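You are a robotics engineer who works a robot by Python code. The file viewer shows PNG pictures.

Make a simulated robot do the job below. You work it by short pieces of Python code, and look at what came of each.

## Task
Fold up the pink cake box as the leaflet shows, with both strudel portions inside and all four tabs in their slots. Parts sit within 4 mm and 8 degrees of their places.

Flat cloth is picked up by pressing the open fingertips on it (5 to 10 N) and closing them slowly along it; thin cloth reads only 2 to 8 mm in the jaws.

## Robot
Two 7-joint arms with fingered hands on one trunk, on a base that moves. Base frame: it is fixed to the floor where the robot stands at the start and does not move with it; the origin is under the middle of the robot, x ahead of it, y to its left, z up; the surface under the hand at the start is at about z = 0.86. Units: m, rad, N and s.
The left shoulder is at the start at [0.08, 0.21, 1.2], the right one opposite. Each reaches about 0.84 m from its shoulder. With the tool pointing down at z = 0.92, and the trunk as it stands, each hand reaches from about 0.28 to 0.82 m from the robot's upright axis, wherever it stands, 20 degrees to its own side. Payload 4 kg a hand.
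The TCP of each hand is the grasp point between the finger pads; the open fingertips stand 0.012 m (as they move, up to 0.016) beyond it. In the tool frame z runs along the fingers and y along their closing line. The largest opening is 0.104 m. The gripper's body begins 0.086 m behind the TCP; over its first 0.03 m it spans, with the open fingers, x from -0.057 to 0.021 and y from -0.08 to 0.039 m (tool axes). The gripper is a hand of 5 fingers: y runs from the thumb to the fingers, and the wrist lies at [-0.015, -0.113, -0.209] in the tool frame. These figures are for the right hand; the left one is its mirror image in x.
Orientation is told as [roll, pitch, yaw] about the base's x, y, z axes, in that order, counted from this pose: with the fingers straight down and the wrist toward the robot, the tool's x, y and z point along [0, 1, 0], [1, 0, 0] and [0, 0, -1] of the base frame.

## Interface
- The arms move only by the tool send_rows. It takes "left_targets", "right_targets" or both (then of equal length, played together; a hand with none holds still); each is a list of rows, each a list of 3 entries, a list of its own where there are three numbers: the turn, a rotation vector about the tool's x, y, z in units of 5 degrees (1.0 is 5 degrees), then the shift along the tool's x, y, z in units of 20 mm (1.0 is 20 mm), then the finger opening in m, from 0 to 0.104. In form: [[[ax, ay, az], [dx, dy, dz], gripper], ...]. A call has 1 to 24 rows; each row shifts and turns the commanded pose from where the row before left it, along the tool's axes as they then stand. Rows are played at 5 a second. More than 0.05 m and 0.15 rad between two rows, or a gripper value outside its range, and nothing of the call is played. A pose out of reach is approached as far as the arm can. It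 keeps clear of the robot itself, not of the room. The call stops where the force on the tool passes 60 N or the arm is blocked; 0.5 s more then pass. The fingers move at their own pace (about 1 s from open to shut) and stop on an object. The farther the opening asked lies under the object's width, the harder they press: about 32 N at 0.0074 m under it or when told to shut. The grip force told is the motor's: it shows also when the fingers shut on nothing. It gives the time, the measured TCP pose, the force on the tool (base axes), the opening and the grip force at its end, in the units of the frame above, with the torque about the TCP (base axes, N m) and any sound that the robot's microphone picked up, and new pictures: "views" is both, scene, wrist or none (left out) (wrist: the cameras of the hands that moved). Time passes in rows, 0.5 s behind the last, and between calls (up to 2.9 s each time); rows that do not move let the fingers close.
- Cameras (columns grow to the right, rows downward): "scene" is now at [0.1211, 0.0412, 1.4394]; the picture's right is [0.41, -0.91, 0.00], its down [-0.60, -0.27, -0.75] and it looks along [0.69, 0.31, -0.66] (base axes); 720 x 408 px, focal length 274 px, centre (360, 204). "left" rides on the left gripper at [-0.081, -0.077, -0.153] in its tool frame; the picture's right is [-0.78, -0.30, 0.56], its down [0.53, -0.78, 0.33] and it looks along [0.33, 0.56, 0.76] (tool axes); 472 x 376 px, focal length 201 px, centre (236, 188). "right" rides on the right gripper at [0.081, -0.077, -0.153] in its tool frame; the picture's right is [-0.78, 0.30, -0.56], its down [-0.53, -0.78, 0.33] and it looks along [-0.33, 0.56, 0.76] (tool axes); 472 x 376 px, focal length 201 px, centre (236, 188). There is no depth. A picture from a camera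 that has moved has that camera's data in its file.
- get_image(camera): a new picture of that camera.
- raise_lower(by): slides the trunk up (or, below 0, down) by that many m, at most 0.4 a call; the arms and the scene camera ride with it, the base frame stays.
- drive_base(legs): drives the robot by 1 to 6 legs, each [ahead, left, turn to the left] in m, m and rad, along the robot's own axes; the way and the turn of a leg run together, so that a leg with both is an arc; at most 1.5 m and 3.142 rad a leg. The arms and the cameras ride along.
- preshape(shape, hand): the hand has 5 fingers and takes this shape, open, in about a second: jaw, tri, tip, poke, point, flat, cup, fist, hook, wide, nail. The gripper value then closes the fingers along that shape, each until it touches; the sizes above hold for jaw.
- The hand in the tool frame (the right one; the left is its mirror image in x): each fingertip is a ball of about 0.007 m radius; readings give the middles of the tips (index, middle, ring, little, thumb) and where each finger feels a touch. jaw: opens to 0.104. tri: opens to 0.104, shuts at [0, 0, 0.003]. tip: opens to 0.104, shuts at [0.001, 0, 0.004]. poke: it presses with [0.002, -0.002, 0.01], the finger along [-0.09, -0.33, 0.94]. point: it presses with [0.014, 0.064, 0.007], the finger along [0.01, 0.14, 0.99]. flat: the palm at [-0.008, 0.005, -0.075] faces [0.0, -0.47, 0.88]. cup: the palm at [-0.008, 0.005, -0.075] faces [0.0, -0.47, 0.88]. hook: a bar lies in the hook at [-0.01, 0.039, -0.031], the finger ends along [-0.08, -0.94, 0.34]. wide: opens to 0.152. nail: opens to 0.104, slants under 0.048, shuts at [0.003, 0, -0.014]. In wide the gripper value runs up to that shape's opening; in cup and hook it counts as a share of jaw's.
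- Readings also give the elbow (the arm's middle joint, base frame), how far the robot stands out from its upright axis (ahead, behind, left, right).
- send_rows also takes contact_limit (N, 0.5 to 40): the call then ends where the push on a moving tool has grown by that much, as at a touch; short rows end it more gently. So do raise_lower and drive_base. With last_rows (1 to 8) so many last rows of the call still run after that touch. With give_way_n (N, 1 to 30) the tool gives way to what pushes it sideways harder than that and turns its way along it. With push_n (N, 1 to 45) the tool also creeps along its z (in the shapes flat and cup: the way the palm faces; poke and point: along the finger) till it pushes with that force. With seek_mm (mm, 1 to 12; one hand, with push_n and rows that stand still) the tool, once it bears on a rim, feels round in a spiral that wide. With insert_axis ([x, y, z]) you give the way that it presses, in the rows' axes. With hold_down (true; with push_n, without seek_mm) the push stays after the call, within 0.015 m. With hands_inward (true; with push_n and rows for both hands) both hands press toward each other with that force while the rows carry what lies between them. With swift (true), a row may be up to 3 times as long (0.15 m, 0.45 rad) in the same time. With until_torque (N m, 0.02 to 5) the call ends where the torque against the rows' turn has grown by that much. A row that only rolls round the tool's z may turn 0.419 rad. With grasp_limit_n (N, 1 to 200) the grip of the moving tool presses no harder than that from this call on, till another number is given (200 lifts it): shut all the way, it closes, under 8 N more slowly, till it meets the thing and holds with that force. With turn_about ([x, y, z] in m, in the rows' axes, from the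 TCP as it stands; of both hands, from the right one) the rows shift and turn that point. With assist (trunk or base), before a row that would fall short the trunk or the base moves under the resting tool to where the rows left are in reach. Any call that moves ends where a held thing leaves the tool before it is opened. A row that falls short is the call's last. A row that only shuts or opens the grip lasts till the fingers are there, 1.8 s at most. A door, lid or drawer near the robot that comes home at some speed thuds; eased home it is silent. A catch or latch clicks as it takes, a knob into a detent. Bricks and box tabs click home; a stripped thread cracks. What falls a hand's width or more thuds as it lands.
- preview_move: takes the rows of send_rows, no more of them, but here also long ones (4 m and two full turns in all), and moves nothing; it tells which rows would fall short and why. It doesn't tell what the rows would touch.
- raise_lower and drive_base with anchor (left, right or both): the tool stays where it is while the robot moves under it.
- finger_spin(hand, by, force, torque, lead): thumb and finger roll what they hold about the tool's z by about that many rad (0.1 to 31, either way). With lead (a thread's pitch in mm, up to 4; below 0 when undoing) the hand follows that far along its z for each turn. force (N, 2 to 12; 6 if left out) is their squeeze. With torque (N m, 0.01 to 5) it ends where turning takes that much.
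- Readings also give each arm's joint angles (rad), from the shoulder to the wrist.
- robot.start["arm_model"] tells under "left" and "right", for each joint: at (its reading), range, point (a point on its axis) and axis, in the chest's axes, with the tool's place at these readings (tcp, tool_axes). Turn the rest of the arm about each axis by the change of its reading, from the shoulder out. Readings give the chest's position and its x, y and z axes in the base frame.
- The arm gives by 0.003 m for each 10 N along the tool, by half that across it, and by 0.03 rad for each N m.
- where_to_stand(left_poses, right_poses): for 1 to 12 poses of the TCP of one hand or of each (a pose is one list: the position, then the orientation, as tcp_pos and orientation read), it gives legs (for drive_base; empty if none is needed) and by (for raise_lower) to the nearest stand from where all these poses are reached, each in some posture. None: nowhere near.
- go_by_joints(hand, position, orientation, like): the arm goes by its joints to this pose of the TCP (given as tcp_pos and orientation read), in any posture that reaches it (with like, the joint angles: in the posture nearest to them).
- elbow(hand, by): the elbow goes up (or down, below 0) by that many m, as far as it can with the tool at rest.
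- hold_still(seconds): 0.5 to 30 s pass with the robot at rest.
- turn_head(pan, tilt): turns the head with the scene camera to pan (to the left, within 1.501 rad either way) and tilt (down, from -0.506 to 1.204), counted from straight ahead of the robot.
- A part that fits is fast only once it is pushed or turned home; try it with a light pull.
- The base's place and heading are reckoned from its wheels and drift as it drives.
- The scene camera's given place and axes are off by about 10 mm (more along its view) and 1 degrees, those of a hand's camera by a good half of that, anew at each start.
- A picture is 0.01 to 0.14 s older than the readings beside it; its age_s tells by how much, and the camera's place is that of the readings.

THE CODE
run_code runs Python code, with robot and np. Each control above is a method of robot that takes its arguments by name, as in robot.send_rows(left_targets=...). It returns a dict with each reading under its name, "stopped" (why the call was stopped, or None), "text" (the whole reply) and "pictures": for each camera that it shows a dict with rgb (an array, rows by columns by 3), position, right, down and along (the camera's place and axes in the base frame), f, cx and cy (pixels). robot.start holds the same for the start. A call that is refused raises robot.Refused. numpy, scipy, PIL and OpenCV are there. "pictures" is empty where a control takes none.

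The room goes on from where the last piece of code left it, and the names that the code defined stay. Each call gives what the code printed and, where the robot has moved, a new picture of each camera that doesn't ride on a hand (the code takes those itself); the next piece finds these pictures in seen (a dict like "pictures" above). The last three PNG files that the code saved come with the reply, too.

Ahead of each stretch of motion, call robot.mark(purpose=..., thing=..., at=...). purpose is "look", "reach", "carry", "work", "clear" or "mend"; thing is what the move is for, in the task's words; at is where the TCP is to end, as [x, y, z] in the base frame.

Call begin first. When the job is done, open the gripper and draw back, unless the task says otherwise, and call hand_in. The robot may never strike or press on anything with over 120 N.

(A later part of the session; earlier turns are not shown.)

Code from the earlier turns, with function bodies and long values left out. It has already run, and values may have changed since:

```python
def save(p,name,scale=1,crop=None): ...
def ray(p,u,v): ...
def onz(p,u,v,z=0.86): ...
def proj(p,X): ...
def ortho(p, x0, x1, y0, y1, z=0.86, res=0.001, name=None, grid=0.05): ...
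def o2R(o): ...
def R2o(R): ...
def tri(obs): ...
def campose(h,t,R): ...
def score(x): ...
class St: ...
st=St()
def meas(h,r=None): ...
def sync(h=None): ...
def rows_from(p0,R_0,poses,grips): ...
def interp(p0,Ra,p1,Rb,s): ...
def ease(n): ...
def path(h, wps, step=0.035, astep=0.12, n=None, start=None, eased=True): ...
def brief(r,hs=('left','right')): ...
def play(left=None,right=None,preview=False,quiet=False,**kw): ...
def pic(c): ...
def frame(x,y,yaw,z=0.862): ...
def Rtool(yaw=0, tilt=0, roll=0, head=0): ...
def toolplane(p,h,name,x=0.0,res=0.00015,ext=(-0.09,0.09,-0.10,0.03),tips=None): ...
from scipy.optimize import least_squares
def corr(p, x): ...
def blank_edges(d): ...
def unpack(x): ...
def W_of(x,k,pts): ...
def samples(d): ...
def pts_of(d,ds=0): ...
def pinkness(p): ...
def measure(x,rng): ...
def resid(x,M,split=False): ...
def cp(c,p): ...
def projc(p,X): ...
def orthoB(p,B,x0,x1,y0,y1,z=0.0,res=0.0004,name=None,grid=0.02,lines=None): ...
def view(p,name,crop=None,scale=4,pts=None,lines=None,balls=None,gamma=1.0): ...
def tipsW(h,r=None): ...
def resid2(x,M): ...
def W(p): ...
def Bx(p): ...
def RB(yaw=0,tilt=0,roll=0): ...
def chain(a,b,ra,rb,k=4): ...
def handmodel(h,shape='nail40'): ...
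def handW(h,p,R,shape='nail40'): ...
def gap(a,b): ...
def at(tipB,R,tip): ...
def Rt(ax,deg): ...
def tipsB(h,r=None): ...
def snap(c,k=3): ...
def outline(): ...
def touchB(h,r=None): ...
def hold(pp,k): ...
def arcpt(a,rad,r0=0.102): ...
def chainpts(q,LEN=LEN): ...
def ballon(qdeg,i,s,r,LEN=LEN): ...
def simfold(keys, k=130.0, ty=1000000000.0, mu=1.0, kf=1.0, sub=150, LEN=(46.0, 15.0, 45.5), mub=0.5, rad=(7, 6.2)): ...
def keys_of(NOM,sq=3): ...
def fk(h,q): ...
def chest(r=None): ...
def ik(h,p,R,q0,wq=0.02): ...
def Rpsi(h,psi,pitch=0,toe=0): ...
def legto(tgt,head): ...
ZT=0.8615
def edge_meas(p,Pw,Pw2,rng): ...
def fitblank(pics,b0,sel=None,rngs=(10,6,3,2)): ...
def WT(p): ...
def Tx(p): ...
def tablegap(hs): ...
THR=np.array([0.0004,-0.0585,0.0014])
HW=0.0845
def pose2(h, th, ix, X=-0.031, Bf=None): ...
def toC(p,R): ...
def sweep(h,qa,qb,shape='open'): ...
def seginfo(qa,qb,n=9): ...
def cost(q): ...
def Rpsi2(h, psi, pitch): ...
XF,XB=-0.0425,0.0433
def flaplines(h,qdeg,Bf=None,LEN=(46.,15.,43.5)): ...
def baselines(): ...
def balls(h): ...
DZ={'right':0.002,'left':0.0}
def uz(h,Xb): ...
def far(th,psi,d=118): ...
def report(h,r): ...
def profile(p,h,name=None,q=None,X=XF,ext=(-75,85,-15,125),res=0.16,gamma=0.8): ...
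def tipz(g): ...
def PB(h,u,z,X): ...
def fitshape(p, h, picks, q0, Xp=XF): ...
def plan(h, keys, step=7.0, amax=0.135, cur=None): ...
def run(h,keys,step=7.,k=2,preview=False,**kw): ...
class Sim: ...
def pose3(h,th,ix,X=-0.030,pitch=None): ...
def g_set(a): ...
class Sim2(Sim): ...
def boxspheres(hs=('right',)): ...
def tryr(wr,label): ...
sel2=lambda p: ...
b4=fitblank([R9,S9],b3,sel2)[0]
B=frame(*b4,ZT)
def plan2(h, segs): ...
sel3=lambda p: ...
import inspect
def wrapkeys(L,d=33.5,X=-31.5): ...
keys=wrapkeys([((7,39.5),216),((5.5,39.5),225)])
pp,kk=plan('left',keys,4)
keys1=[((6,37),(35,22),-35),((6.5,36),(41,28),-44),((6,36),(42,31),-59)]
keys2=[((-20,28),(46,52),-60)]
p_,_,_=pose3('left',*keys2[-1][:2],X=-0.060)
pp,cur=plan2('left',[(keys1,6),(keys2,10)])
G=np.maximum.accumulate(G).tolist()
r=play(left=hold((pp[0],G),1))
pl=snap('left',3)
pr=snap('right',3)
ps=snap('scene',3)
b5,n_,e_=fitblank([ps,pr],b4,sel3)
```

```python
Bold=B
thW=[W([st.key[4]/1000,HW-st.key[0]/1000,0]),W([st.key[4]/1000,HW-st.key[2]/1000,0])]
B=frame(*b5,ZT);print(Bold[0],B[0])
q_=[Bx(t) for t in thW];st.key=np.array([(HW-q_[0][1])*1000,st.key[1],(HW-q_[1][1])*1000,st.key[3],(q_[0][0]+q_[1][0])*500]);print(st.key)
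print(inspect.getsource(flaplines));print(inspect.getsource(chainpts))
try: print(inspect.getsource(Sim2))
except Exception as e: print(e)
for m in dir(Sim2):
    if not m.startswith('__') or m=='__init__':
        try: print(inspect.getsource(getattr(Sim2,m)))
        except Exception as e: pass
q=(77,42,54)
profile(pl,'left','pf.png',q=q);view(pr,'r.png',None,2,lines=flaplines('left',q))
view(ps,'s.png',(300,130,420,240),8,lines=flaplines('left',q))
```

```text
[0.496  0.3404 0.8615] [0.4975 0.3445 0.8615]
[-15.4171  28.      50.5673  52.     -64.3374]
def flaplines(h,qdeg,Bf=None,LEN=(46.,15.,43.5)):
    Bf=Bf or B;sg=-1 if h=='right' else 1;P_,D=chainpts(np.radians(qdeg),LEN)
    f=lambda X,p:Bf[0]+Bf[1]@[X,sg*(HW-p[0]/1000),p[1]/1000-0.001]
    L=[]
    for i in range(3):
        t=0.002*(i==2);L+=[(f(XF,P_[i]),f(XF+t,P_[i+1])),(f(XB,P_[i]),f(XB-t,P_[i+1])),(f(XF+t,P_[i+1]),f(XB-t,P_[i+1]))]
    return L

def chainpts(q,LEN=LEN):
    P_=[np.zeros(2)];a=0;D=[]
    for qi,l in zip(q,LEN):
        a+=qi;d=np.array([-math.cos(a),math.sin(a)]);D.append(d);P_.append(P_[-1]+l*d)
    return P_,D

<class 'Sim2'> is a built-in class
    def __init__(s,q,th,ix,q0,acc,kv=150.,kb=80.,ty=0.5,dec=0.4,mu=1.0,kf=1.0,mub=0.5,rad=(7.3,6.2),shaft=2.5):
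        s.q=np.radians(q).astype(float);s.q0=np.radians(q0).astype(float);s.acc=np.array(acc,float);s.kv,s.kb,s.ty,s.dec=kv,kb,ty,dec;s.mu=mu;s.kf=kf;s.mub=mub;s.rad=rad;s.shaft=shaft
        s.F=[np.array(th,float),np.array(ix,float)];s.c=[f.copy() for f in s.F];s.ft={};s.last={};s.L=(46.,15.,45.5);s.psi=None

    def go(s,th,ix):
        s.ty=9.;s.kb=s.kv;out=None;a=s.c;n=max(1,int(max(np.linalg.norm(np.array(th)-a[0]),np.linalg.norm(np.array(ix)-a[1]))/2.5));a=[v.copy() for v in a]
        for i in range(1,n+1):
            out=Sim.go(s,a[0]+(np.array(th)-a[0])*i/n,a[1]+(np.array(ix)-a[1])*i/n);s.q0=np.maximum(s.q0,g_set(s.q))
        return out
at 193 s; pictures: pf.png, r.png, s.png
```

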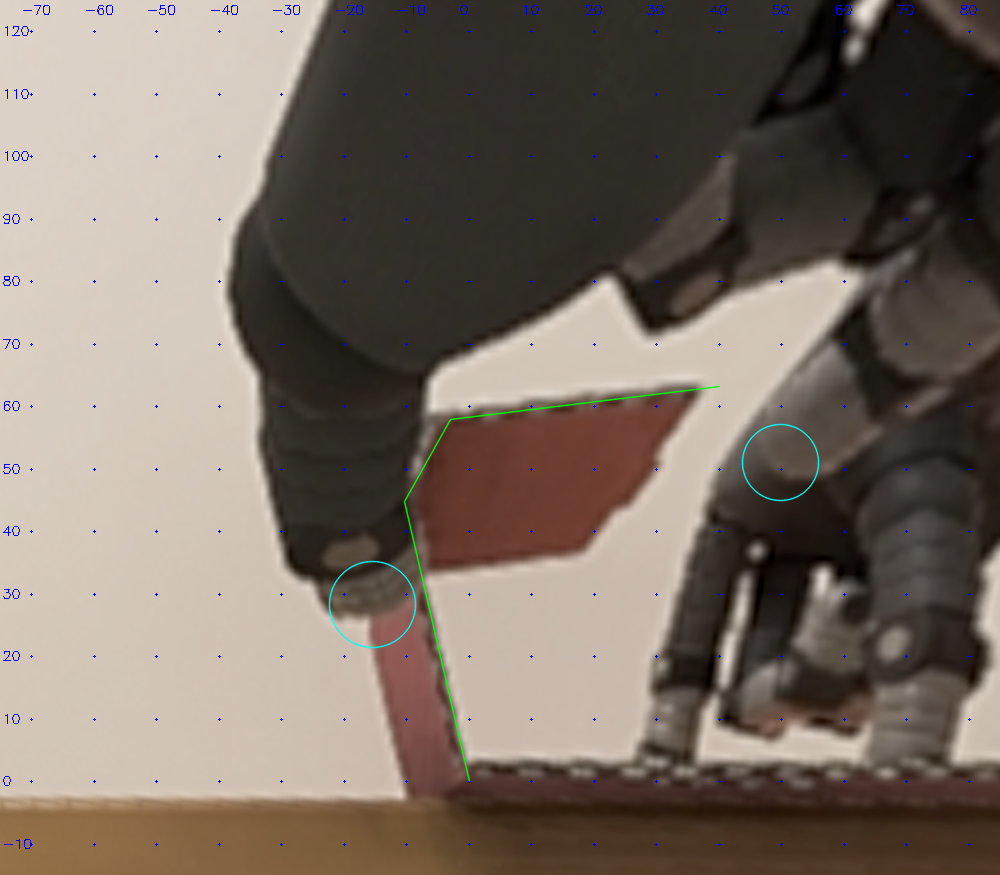

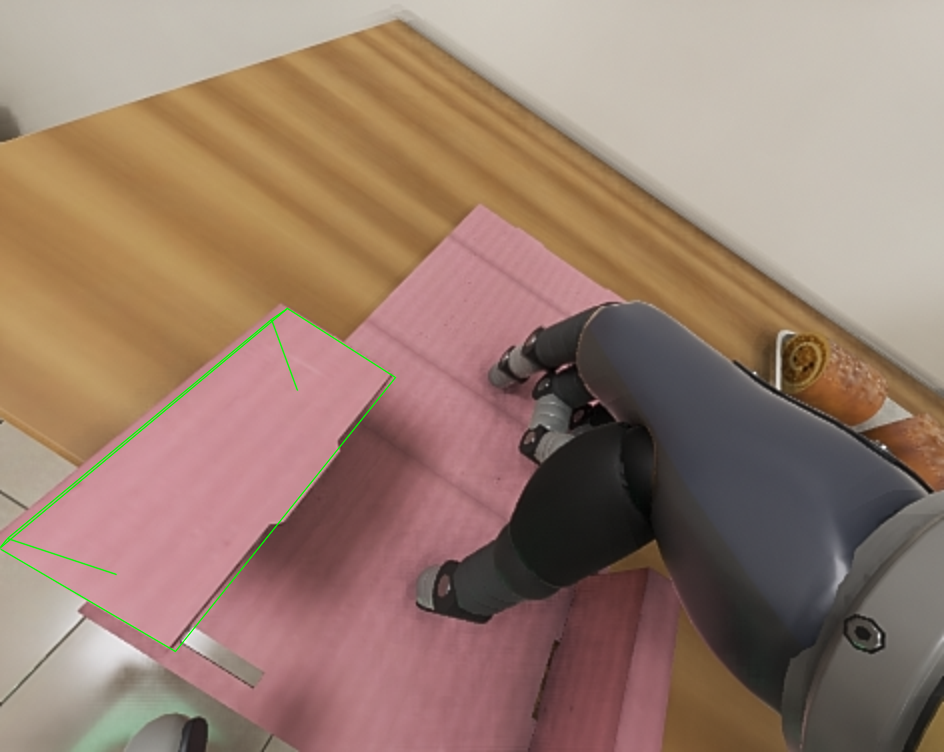

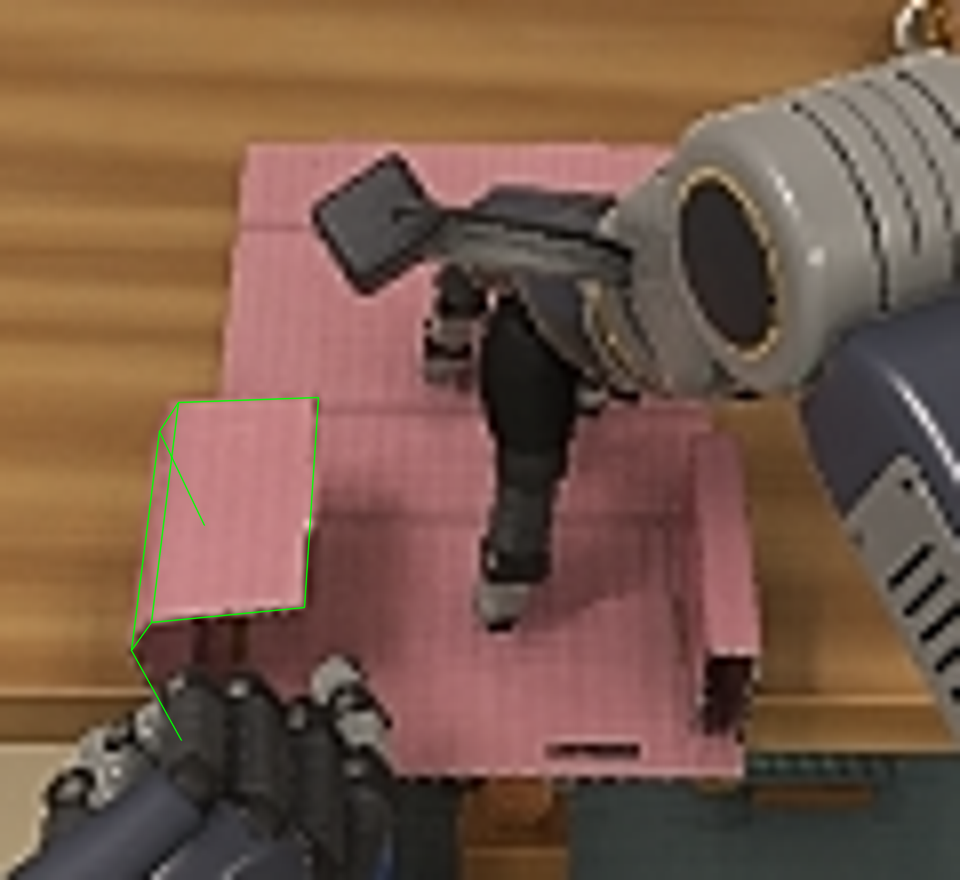

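```python
def simrun(keys,q=(77,40,56),**kw):
    s=Sim2(q,keys[0][0],keys[0][1],q,[1,1,1],**kw)
    for th,ix in keys[1:]:
        o=s.go(th,ix);print('  ',th,ix,'d%.1f'%np.hypot(ix[0]-th[0],ix[1]-th[1]),o[0],o[2],'tip',o[3],'F',o[5])
A_=[((-23,50),(10,72)),((-19,42),(12,61)),((-15,35),(17,52)),((-12,30),(22,44)),((-10,27),(24,36)),((-9,26),(24,29)),((-8,25),(22,25)),((-6.5,25),(21,25))]
B_=[((-21,32),(20,73)),((-17,30),(22,60)),((-14,29),(26,50)),((-11,28),(29,40)),((-10,27),(29,32)),((-9,26),(26,27)),((-8,25),(22,25)),((-6.5,25),(21,25))]
C_=[((-21,32),(5,72)),((-17,28),(7,62)),((-14,26),(12,55)),((-11,25),(19,47)),((-10,25),(23,38)),((-9,25),(24,30)),((-8,25),(22,25)),((-6.5,25),(21,25))]
for nm,K in (('A',A_),('B',B_),('C',C_)):
    for kw in (dict(kv=100.,kf=1.0),):
        print(nm,kw);simrun(K,**kw)
```

```text
A {'kv': 100.0, 'kf': 1.0}
   (-19, 42) (12, 61) d36.4 [76. 49. 63.] ['I2 s13 1.0N'] tip [43. 51.] F [-0.2 -0.9]
   (-15, 35) (17, 52) d36.2 [79. 65. 67.] ['I2 s11 1.7N'] tip [43. 30.] F [-0.3 -1.8]
   (-12, 30) (22, 44) d36.8 [85. 81. 65.] ['I2 s10 1.6N'] tip [39. 14.] F [-0.4 -2. ]
   (-10, 27) (24, 36) d35.2 [86. 90. 66.] ['T0 s27 0.1N', 'I2 s13 1.3N'] tip [33.  6.] F [-0.4 -1.8]
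   (-9, 26) (24, 29) d33.1 [87. 96. 68.] ['T0 s26 0.4N', 'I2 s17 1.3N'] tip [27.  2.] F [-0.4 -2.1]
   (-8, 25) (22, 25) d30.0 [ 86. 100.  65.] ['T0 s27 1.8N', 'I2 s18 3.1N', 'B2 s45 1.8N'] tip [26.  1.] F [-0.1 -5.4]
   (-6.5, 25) (21, 25) d27.5 [ 86. 101.  65.] ['T0 s27 3.1N', 'I2 s18 4.0N', 'B2 s45 2.2N'] tip [26.  1.] F [ 0.3 -5.4]
B {'kv': 100.0, 'kf': 1.0}
   (-17, 30) (22, 60) d49.2 [76. 48. 64.] ['I2 s24 0.7N'] tip [42. 51.] F [-0.2 -0.7]
   (-14, 29) (26, 50) d45.2 [79. 58. 70.] ['I2 s22 1.2N'] tip [43. 35.] F [-0.3 -1.1]
   (-11, 28) (29, 40) d41.8 [84. 71. 70.] ['T0 s29 0.2N', 'I2 s22 1.2N'] tip [41. 20.] F [-0.2 -1.4]
   (-10, 27) (29, 32) d39.3 [87. 83. 69.] ['I2 s21 1.1N'] tip [36. 10.] F [-0.5 -1.5]
   (-9, 26) (26, 27) d35.0 [88. 92. 71.] ['T0 s26 0.4N', 'I2 s21 1.3N'] tip [29.  3.] F [-0.5 -1.9]
   (-8, 25) (22, 25) d30.0 [87. 97. 72.] ['T0 s26 1.7N', 'I2 s20 2.4N', 'B2 s45 0.4N'] tip [23.  1.] F [-0.3 -2.9]
   (-6.5, 25) (21, 25) d27.5 [87. 97. 73.] ['T0 s26 3.0N', 'I2 s20 3.2N', 'B2 s45 1.0N'] tip [23.  1.] F [ 0.2 -2.9]
C {'kv': 100.0, 'kf': 1.0}
   (-17, 28) (7, 62) d41.6 [76. 49. 61.] ['I2 s9 1.1N'] tip [43. 52.] F [-0.1 -1.1]
   (-14, 26) (12, 55) d38.9 [78. 63. 65.] ['I2 s7 2.1N'] tip [43. 34.] F [-0.2 -2.2]
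   (-11, 25) (19, 47) d37.2 [84. 82. 63.] ['T0 s26 0.0N', 'I2 s6 1.7N'] tip [40. 16.] F [-0.3 -2.3]
   (-10, 25) (23, 38) d35.5 [86. 90. 65.] ['T0 s25 0.1N', 'I2 s11 1.3N'] tip [34.  7.] F [-0.4 -2. ]
   (-9, 25) (24, 30) d33.4 [87. 96. 68.] ['T0 s25 0.5N', 'I2 s16 1.3N'] tip [27.  2.] F [-0.3 -2.1]
   (-8, 25) (22, 25) d30.0 [ 86. 101.  65.] ['T0 s26 1.8N', 'I2 s18 3.1N', 'B2 s45 1.9N'] tip [26.  1.] F [-0.  -5.1]
   (-6.5, 25) (21, 25) d27.5 [ 86. 101.  65.] ['T0 s26 3.1N', 'I2 s18 4.0N', 'B2 s45 2.3N'] tip [26.  1.] F [ 0.3 -5.1]
at 193 s; pictures: none, as the robot has not moved
```

```python
D_=[((-21,32),(29,75)),((-17,30),(32,61)),((-14,29),(35,50)),((-11,27),(36,38)),((-10,25),(34,28)),((-9,24),(30,22)),((-8,24),(25,22)),((-7,24),(21,24))]
E_=[((-21,32),(27,75)),((-17,30),(29,61)),((-14,29),(32,50)),((-12,27),(33,38)),((-10,25),(32,29)),((-9,25),(28,24)),((-8,25),(24,24)),((-6.5,25),(21,25.5))]
for nm,K in (('D',D_),('E',E_)):
    for kw in (dict(kv=100.,kf=1.0),dict(kv=200.,kf=0.7,mu=0.7)):
        print(nm,kw);simrun(K,**kw)
```

```text
D {'kv': 100.0, 'kf': 1.0}
   (-17, 30) (32, 61) d58.0 [77. 46. 62.] ['I2 s34 0.5N'] tip [43. 53.] F [-0.1 -0.5]
   (-14, 29) (35, 50) d53.3 [79. 54. 68.] ['I2 s33 0.8N'] tip [44. 40.] F [-0.3 -0.7]
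   (-11, 27) (36, 38) d48.3 [83. 63. 73.] ['T0 s28 0.4N', 'I2 s32 1.0N'] tip [42. 25.] F [-0.2 -1.2]
   (-10, 25) (34, 28) d44.1 [85. 76. 73.] ['T0 s26 0.3N', 'I2 s31 1.1N'] tip [37. 14.] F [-0.3 -1.2]
   (-9, 24) (30, 22) d39.1 [87. 84. 76.] ['T0 s25 0.7N', 'I2 s30 1.2N'] tip [30.  7.] F [-0.3 -1.5]
   (-8, 24) (25, 22) d33.1 [86. 84. 83.] ['T0 s25 1.9N', 'I2 s29 1.6N'] tip [25.  5.] F [ 0.3 -0.5]
   (-7, 24) (21, 24) d28.0 [85. 80. 93.] ['T0 s25 3.1N', 'I2 s28 2.0N'] tip [20.  5.] F [0.9 0.9]
D {'kv': 200.0, 'kf': 0.7, 'mu': 0.7}
   (-17, 30) (32, 61) d58.0 [77. 45. 61.] ['I2 s34 0.7N'] tip [43. 54.] F [-0.2 -0.7]
   (-14, 29) (35, 50) d53.3 [80. 52. 67.] ['I2 s33 1.3N'] tip [45. 41.] F [-0.5 -1.3]
   (-11, 27) (36, 38) d48.3 [83. 61. 72.] ['T0 s28 0.3N', 'I2 s32 1.9N'] tip [43. 27.] F [-0.6 -1.8]
   (-10, 25) (34, 28) d44.1 [85. 74. 72.] ['T0 s26 0.3N', 'I2 s32 1.9N'] tip [39. 16.] F [-0.7 -1.9]
   (-9, 24) (30, 22) d39.1 [86. 81. 74.] ['T0 s25 0.8N', 'I2 s31 2.2N'] tip [33.  9.] F [-0.8 -2.2]
   (-8, 24) (25, 22) d33.1 [84. 85. 77.] ['T0 s25 2.0N', 'I2 s31 2.5N'] tip [28.  7.] F [-0.4 -1.3]
   (-7, 24) (21, 24) d28.0 [82. 84. 82.] ['T0 s25 3.2N', 'I2 s30 2.9N'] tip [25.  7.] F [0. 0.]
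E {'kv': 100.0, 'kf': 1.0}
   (-17, 30) (29, 61) d55.5 [76. 47. 62.] ['I2 s31 0.5N'] tip [42. 53.] F [-0.2 -0.5]
   (-14, 29) (32, 50) d50.6 [79. 54. 69.] ['T0 s31 0.1N', 'I2 s30 0.9N'] tip [43. 39.] F [-0.2 -0.9]
   (-12, 27) (33, 38) d46.3 [82. 67. 72.] ['T0 s28 0.1N', 'I2 s29 1.1N'] tip [41. 23.] F [-0.4 -1.1]
   (-10, 25) (32, 29) d42.2 [85. 78. 73.] ['T0 s26 0.3N', 'I2 s28 1.1N'] tip [36. 13.] F [-0.3 -1.3]
   (-9, 25) (28, 24) d37.0 [86. 85. 76.] ['T0 s26 0.9N', 'I2 s28 1.4N'] tip [29.  6.] F [-0.2 -1.6]
   (-8, 25) (24, 24) d32.0 [86. 85. 82.] ['T0 s26 2.1N', 'I2 s27 1.8N'] tip [24.  5.] F [ 0.3 -0.8]
   (-6.5, 25) (21, 25.5) d27.5 [86. 81. 92.] ['T0 s26 3.2N', 'I2 s26 2.1N'] tip [20.  4.] F [0.9 0.4]
E {'kv': 200.0, 'kf': 0.7, 'mu': 0.7}
   (-17, 30) (29, 61) d55.5 [77. 46. 62.] ['I2 s31 0.8N'] tip [43. 54.] F [-0.3 -0.8]
   (-14, 29) (32, 50) d50.6 [79. 53. 68.] ['T0 s31 0.0N', 'I2 s30 1.5N'] tip [44. 41.] F [-0.5 -1.4]
   (-12, 27) (33, 38) d46.3 [82. 64. 72.] ['T0 s28 0.1N', 'I2 s30 2.0N'] tip [42. 26.] F [-0.8 -1.9]
   (-10, 25) (32, 29) d42.2 [85. 75. 72.] ['T0 s26 0.4N', 'I2 s29 2.1N'] tip [38. 15.] F [-0.7 -2.2]
   (-9, 25) (28, 24) d37.0 [85. 82. 74.] ['T0 s26 1.0N', 'I2 s29 2.4N'] tip [32.  9.] F [-0.7 -2.4]
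   (-8, 25) (24, 24) d32.0 [84. 85. 77.] ['T0 s26 2.1N', 'I2 s28 2.8N'] tip [29.  7.] F [-0.4 -1.6]
   (-6.5, 25) (21, 25.5) d27.5 [83. 84. 81.] ['T0 s26 3.3N', 'I2 s27 3.0N'] tip [26.  7.] F [ 0.1 -0.4]
at 193 s; pictures: none, as the robot has not moved
```

```python
k0=[((-21,31),(29,76),-60),((-21,31),(27,76),-45),((-21,31),(27,74),-27)]
k1=[((-20,29),(29,61),-27),((-19,27),(32,50),-27),((-17,25),(33,38),-27),((-15,24),(32,28),-27)]
p_,_,_=pose3('left',*k1[-1][:2],X=-0.027)
robot.mark(purpose='work',thing='left inner wall of the cake box',at=p_.tolist())
pp,cur=plan2('left',[(k0,11),(k1,6)])
print(np.round(pp[1],4))
r=play(left=hold(pp,1),grasp_limit_n=13);st.key=cur;report('left',r)
pl=snap('left',3);pr=snap('right',3)
q=(84,76,73)
profile(pl,'left','pf.png',q=q);view(pr,'r.png',None,2,lines=flaplines('left',q))
```

```text
[0.0532 0.0521 0.0517 0.0516 0.0506 0.0498 0.0491 0.0463 0.0438 0.0421
 0.0409 0.0388 0.0368 0.0343 0.0319]
t 196.6 stopped: None
  left p [0.4456, 0.4044, 0.888] o [1.354, -0.087, -1.125] F [-1.2, -0.4, 0.6] T [0.02, -0.02, 0.0] w 0.0328 gf 0.0
   left_touch : [[-0.004, 0.0199, 0.0049], None, None, None, None]
   right_still pressing with : 12
   right_touch : [[-0.004, 0.0543, 0.0096], None, None, None, [-0.0052, -0.0622, 0.0076]]
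   left joints allow a turn about the tool's z of : [3.491, 0.0]
thumb [-13.2  24.7 -25.9] index [ 34.6  29.3 -21.5] F(u,z,X) [-0.05  0.6  -1.26] tool tips [0.0004, 0.025, 0.0037] [0.0, -0.0233, 0.0035]
touch [array([ 30. ,  24.3, -21.7]), None, None, None, None]
q [1.351, 0.691, -2.189, 1.813, -1.187, -0.274, 0.412]
at 197 s; pictures: scene, pf.png, r.png
```

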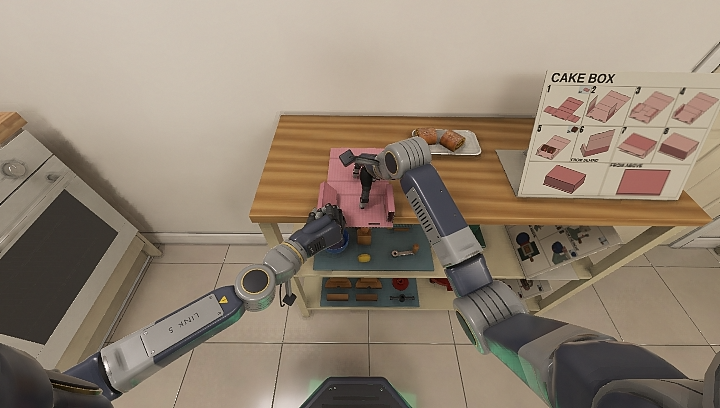

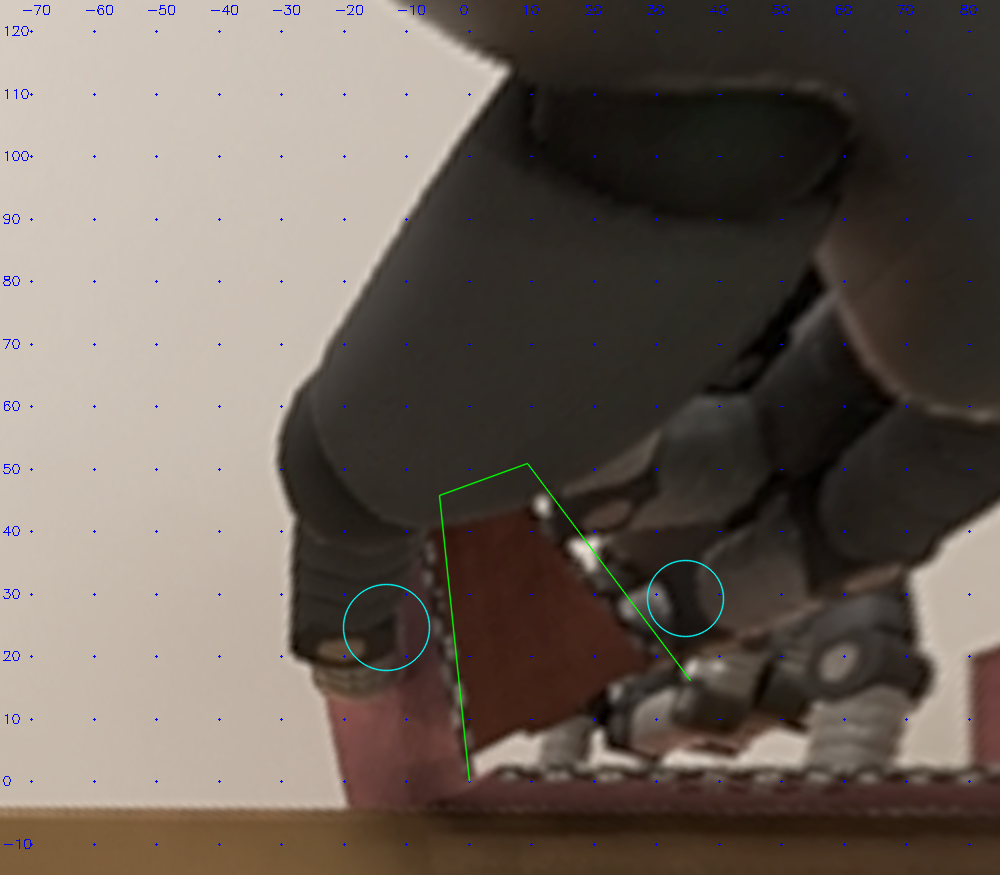

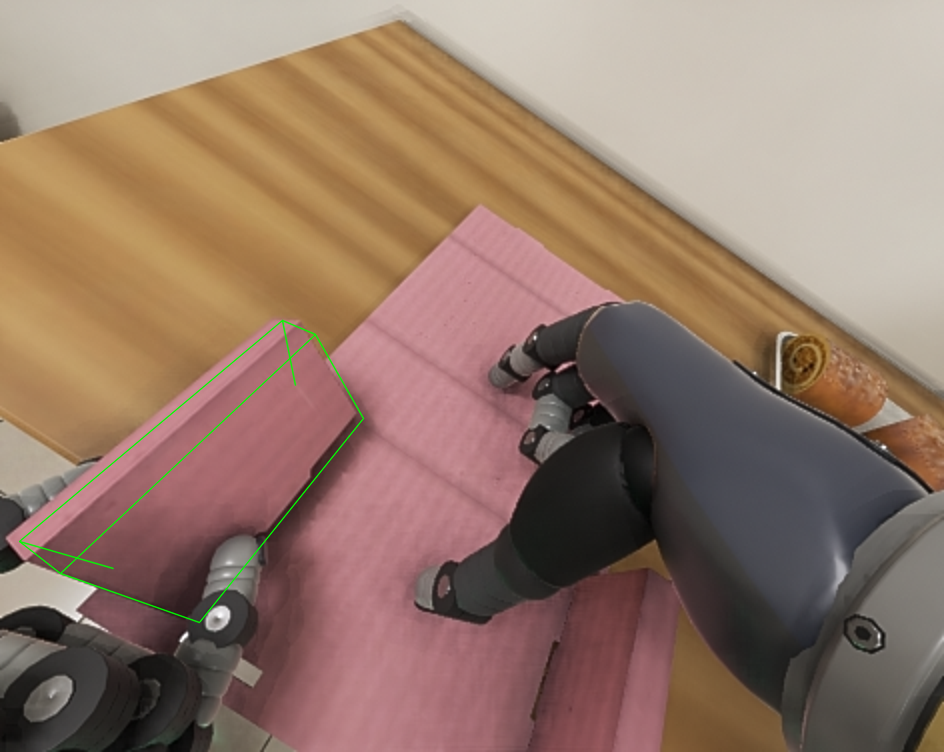

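```python
ps=snap('scene',3)
def flapfit(h,obs,q0):
    # obs: list of (pic, corner index, 'F'/'B', (col,row))
    sg=-1 if h=='right' else 1
    def f(q):
        P_,D=chainpts(np.radians(q),(46,15,43.5));o=[]
        for p,i,e,uv in obs:
            X=(XF+0.002*(i==3)) if e=='F' else (XB-0.002*(i==3))
            o+=list(proj(p,W([X,sg*(HW-P_[i][0]/1000),P_[i][1]/1000-0.001]))-np.array(uv))
        return o
    s=least_squares(f,q0);return s.x.round(1),np.round(s.fun,1)
view(pr,'r.png',(0,140,220,360),5,gamma=1.1)
view(ps,'s.png',(305,165,365,225),16,gamma=1.0)
q=(81,52,100)
view(pr,'r2.png',(0,140,220,360),5,lines=flaplines('left',q))
```

```text
at 199 s; pictures: r.png, s.png, r2.png
```

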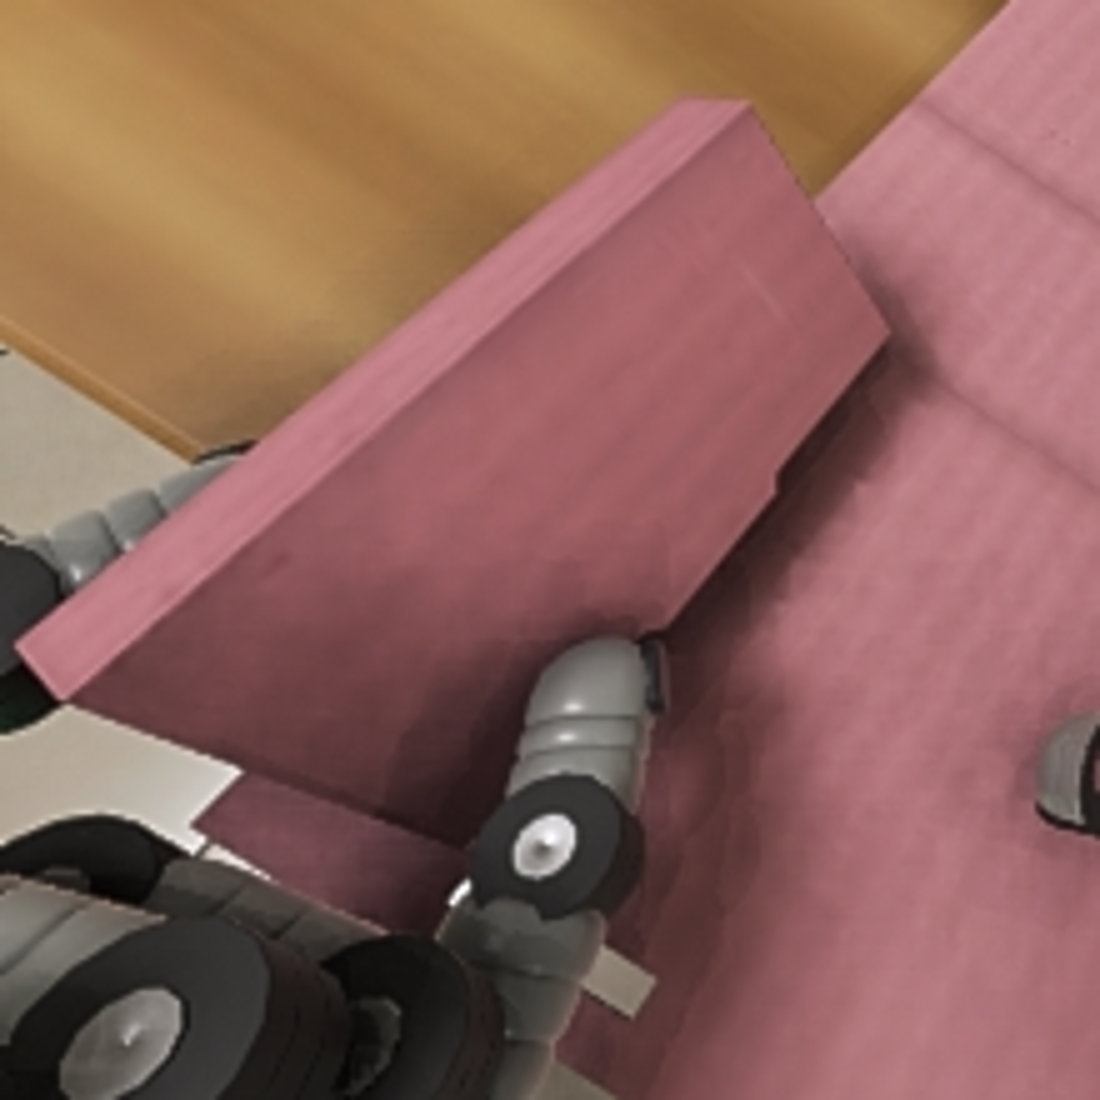

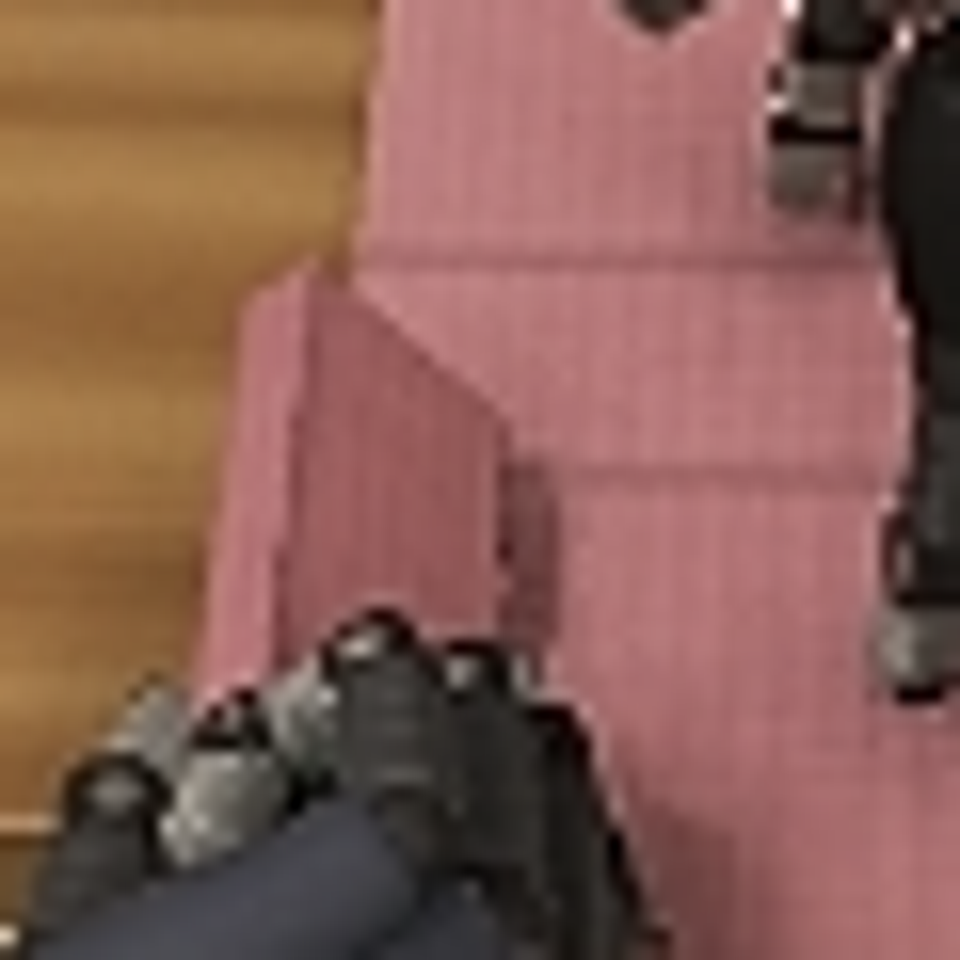

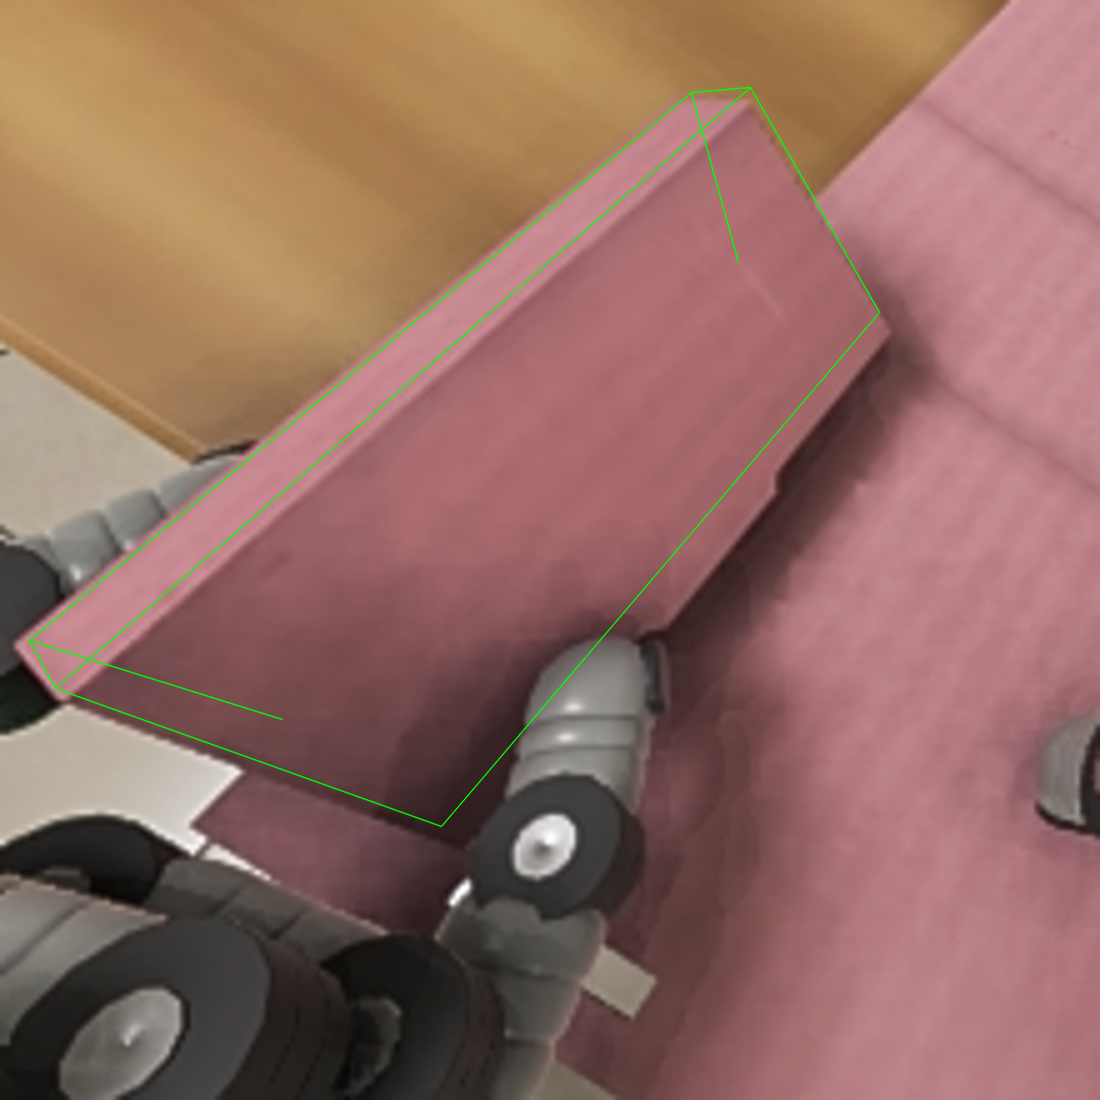

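```python
pre=[((-21,31),(27,74)),((-20,29),(29,61)),((-19,27),(32,50)),((-17,25),(33,38)),((-15,24),(32,28))]
new=[((-18,26),(31,45)),((-19,28),(25,62)),((-19,30),(14,69)),((-19,30),(6,68)),((-18,29),(8,61)),((-17,28),(11.5,55)),((-16,27),(13,49)),((-14,26),(16,44)),((-12,25),(19,38)),((-10,25),(21,31)),((-8,25),(21.5,26)),((-6.5,25),(21,25))]
for kv,mu in ((np.array([100.,260,90]),0.7),(np.array([150.,350,90]),1.0)):
    print(kv,mu);simrun(pre+new,kv=kv,mu=mu)
```

```text
[100. 260.  90.] 0.7
   (-20, 29) (29, 61) d58.5 [77. 43. 65.] ['I2 s31 0.6N'] tip [42. 53.] F [-0.2 -0.6]
   (-19, 27) (32, 50) d55.9 [81. 48. 76.] ['I2 s30 1.2N'] tip [43. 39.] F [-0.4 -1.1]
   (-17, 25) (33, 38) d51.7 [87. 51. 89.] ['I2 s28 1.5N'] tip [40. 23.] F [-0.6 -1.5]
   (-15, 24) (32, 28) d47.2 [ 91.  52. 101.] ['I2 s31 1.5N'] tip [33. 14.] F [-0.9 -1.6]
   (-18, 26) (31, 45) d52.6 [79. 45. 89.] ['I2 s33 0.5N'] tip [38. 33.] F [-0.3 -0.4]
   (-19, 28) (25, 62) d55.6 [77. 40. 75.] [] tip [41. 49.] F [0. 0.]
   (-19, 30) (14, 69) d51.1 [77. 40. 75.] [] tip [41. 49.] F [0. 0.]
   (-19, 30) (6, 68) d45.5 [77. 40. 75.] [] tip [41. 49.] F [0. 0.]
   (-18, 29) (8, 61) d41.2 [77. 42. 79.] ['I2 s9 0.7N'] tip [40. 44.] F [-0.  -0.8]
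   (-17, 28) (11.5, 55) d39.3 [79. 49. 87.] ['I2 s8 2.4N'] tip [38. 30.] F [-0.2 -2.8]
   (-16, 27) (13, 49) d36.4 [79. 54. 95.] ['I2 s11 3.0N'] tip [32. 23.] F [-0.8 -3.5]
   (-14, 26) (16, 44) d35.0 [ 78.  53. 101.] ['T0 s28 0.1N', 'I2 s17 2.3N'] tip [29. 21.] F [-0.7 -2.7]
   (-12, 25) (19, 38) d33.6 [ 80.  53. 107.] ['T0 s27 0.6N', 'I2 s22 2.1N'] tip [26. 17.] F [-0.4 -2.6]
   (-10, 25) (21, 31) d31.6 [ 84.  52. 113.] ['T0 s26 0.9N', 'I2 s27 1.8N'] tip [22. 14.] F [-0.3 -2.3]
   (-8, 25) (21.5, 26) d29.5 [ 88.  52. 118.] ['T0 s26 1.2N', 'I2 s30 1.7N'] tip [19. 11.] F [-0.1 -2.3]
   (-6.5, 25) (21, 25) d27.5 [ 90.  52. 121.] ['T0 s26 1.7N', 'I2 s30 1.7N'] tip [18. 10.] F [ 0.1 -2.4]
[150. 350.  90.] 1.0
   (-20, 29) (29, 61) d58.5 [77. 43. 66.] ['I2 s31 0.6N'] tip [42. 53.] F [-0.2 -0.6]
   (-19, 27) (32, 50) d55.9 [81. 46. 77.] ['I2 s30 1.2N'] tip [43. 39.] F [-0.4 -1.2]
   (-17, 25) (33, 38) d51.7 [87. 49. 92.] ['I2 s28 1.5N'] tip [39. 23.] F [-0.5 -1.7]
   (-15, 24) (32, 28) d47.2 [ 92.  50. 103.] ['I2 s30 1.5N'] tip [33. 14.] F [-0.7 -2. ]
   (-18, 26) (31, 45) d52.6 [80. 44. 90.] ['I2 s32 0.5N'] tip [38. 32.] F [-0.3 -0.5]
   (-19, 28) (25, 62) d55.6 [77. 40. 77.] [] tip [41. 47.] F [0. 0.]
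   (-19, 30) (14, 69) d51.1 [77. 40. 77.] [] tip [41. 47.] F [0. 0.]
   (-19, 30) (6, 68) d45.5 [77. 40. 77.] [] tip [41. 47.] F [0. 0.]
   (-18, 29) (8, 61) d41.2 [77. 42. 80.] ['I2 s9 0.7N'] tip [40. 43.] F [-0.  -0.7]
   (-17, 28) (11.5, 55) d39.3 [80. 47. 90.] ['I2 s8 2.5N'] tip [37. 30.] F [-0.2 -2.9]
   (-16, 27) (13, 49) d36.4 [81. 53. 96.] ['I2 s7 4.0N'] tip [32. 21.] F [-0.6 -5.5]
   (-14, 26) (16, 44) d35.0 [ 81.  53. 103.] ['I2 s13 3.0N'] tip [28. 18.] F [-0.9 -4.2]
   (-12, 25) (19, 38) d33.6 [ 82.  51. 109.] ['T0 s26 0.1N', 'I2 s21 2.2N'] tip [25. 17.] F [-0.8 -3.1]
   (-10, 25) (21, 31) d31.6 [ 84.  50. 115.] ['T0 s26 0.7N', 'I2 s27 1.8N'] tip [22. 14.] F [-0.3 -3. ]
   (-8, 25) (21.5, 26) d29.5 [ 88.  50. 120.] ['T0 s26 1.2N', 'I2 s30 1.7N'] tip [19. 12.] F [-0.  -3.1]
   (-6.5, 25) (21, 25) d27.5 [ 90.  50. 122.] ['T0 s26 1.7N', 'I2 s30 1.7N'] tip [18. 11.] F [ 0.2 -3.3]
at 199 s; pictures: none, as the robot has not moved
```

```python
sync('right');pR,RR=st.cmd['right']
print('R in B',(B[1].T@RR).round(2),'tips',(tipsB('right')*1000).round(1))
def rimpose(u,z,X=0.014,R=None):
    R=RR if R is None else R
    return at([X,HW-u/1000,z/1000-0.001+DZ['right']],R,THR),R
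print(DZ)
t0=tipsB('right')[4]
wps=[(pR+[0,0,0.02],RR,None),(rimpose(70,62,0.005)[0],RR,None),(rimpose(35,76,0.012)[0],RR,None),(rimpose(8,76)[0],RR,None),(rimpose(3.5,70)[0],RR,None)]
pp=path('right',wps,step=0.03)
play(right=pp,preview=True)
hl=handW('left',*meas('left'),'nail40')
print([round(gap(handW('right',p,R,'open'),hl),3) for p,R in pp[0]])
```

```text
R in B [[-0.17  0.98 -0.03]
 [ 0.95  0.18  0.26]
 [ 0.26  0.01 -0.97]] tips [[109.7   7.3   4.8]
 [ 59.7 -23.7  52.7]
 [ 60.1 -41.9  57.6]
 [ 60.9 -53.5  59.7]
 [  5.4 -11.5   7.2]]
{'right': 0.0012, 'left': 0.0}
every row is in reach
right fingertips at the last pose, as now bent (base frame): [[0.573, 0.481, 0.922], [0.538, 0.434, 0.969], [0.545, 0.418, 0.973], [0.55, 0.407, 0.977], [0.482, 0.426, 0.925]]
[np.float64(0.054), np.float64(0.048), np.float64(0.049), np.float64(0.053), np.float64(0.06), np.float64(0.06)]
at 201 s; pictures: scene
```

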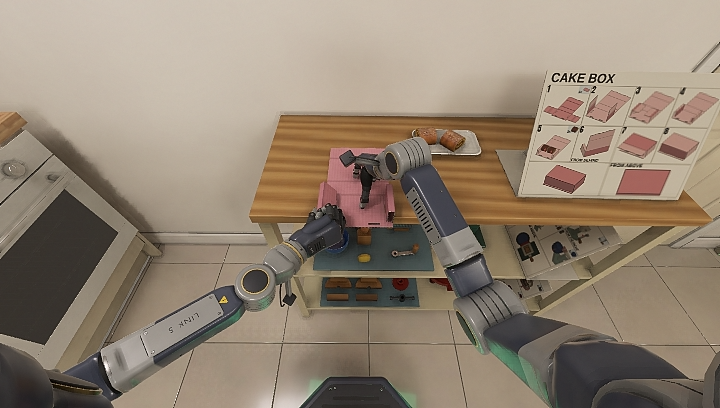

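```python
wps=[(pR+[0,0,0.022],RR,None),(rimpose(70,64,0.005)[0],RR,None),(rimpose(35,78,0.012)[0],RR,None),(rimpose(8,78)[0],RR,None),(rimpose(3.5,73)[0],RR,None)]
pp=path('right',wps,step=0.028)
robot.mark(purpose='reach',thing='left rim of the cake box',at=pp[0][-1][0].tolist())
r=play(right=hold(pp,1));print('cmd-meas',(st.cmd['right'][0]-meas('right')[0]).round(4));sync('right')
print('right thumb',uz('left',tipsB('right'))[4].round(1));report('left',r)
pl=snap('left',3);pr=snap('right',3);ps=snap('scene',3)
q=(81,58,92)
profile(pl,'left','pf.png',q=q);view(pr,'r.png',None,2,lines=flaplines('left',q));view(ps,'s.png',(300,130,420,240),8,lines=baselines())
```

```text
t 203.3 stopped: None
  right p [0.5276, 0.4544, 0.9273] o [0.257, -0.005, 0.54] F [-0.3, -0.6, 1.6] T [0.0, 0.03, 0.03] w 0.0984 gf 0.0
   left_touch : [[-0.0043, 0.0179, 0.0046], None, None, None, None]
   right joints allow a turn about the tool's z of : [1.396, -1.571]
cmd-meas [0.0049 0.0002 0.0094]
right thumb [ 2.5 65.3  8.8]
thumb [-14.1  25.6 -25.6] index [ 31.1  29.4 -21.6] F(u,z,X) [ 0.76  0.6  -0.82] tool tips [-0.0002, 0.0222, 0.0036] [0.0, -0.0233, 0.0035]
touch [array([ 27.2,  24.8, -21.9]), None, None, None, None]
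q [1.354, 0.691, -2.19, 1.817, -1.189, -0.276, 0.414]
at 203 s; pictures: scene, pf.png, r.png, s.png
```

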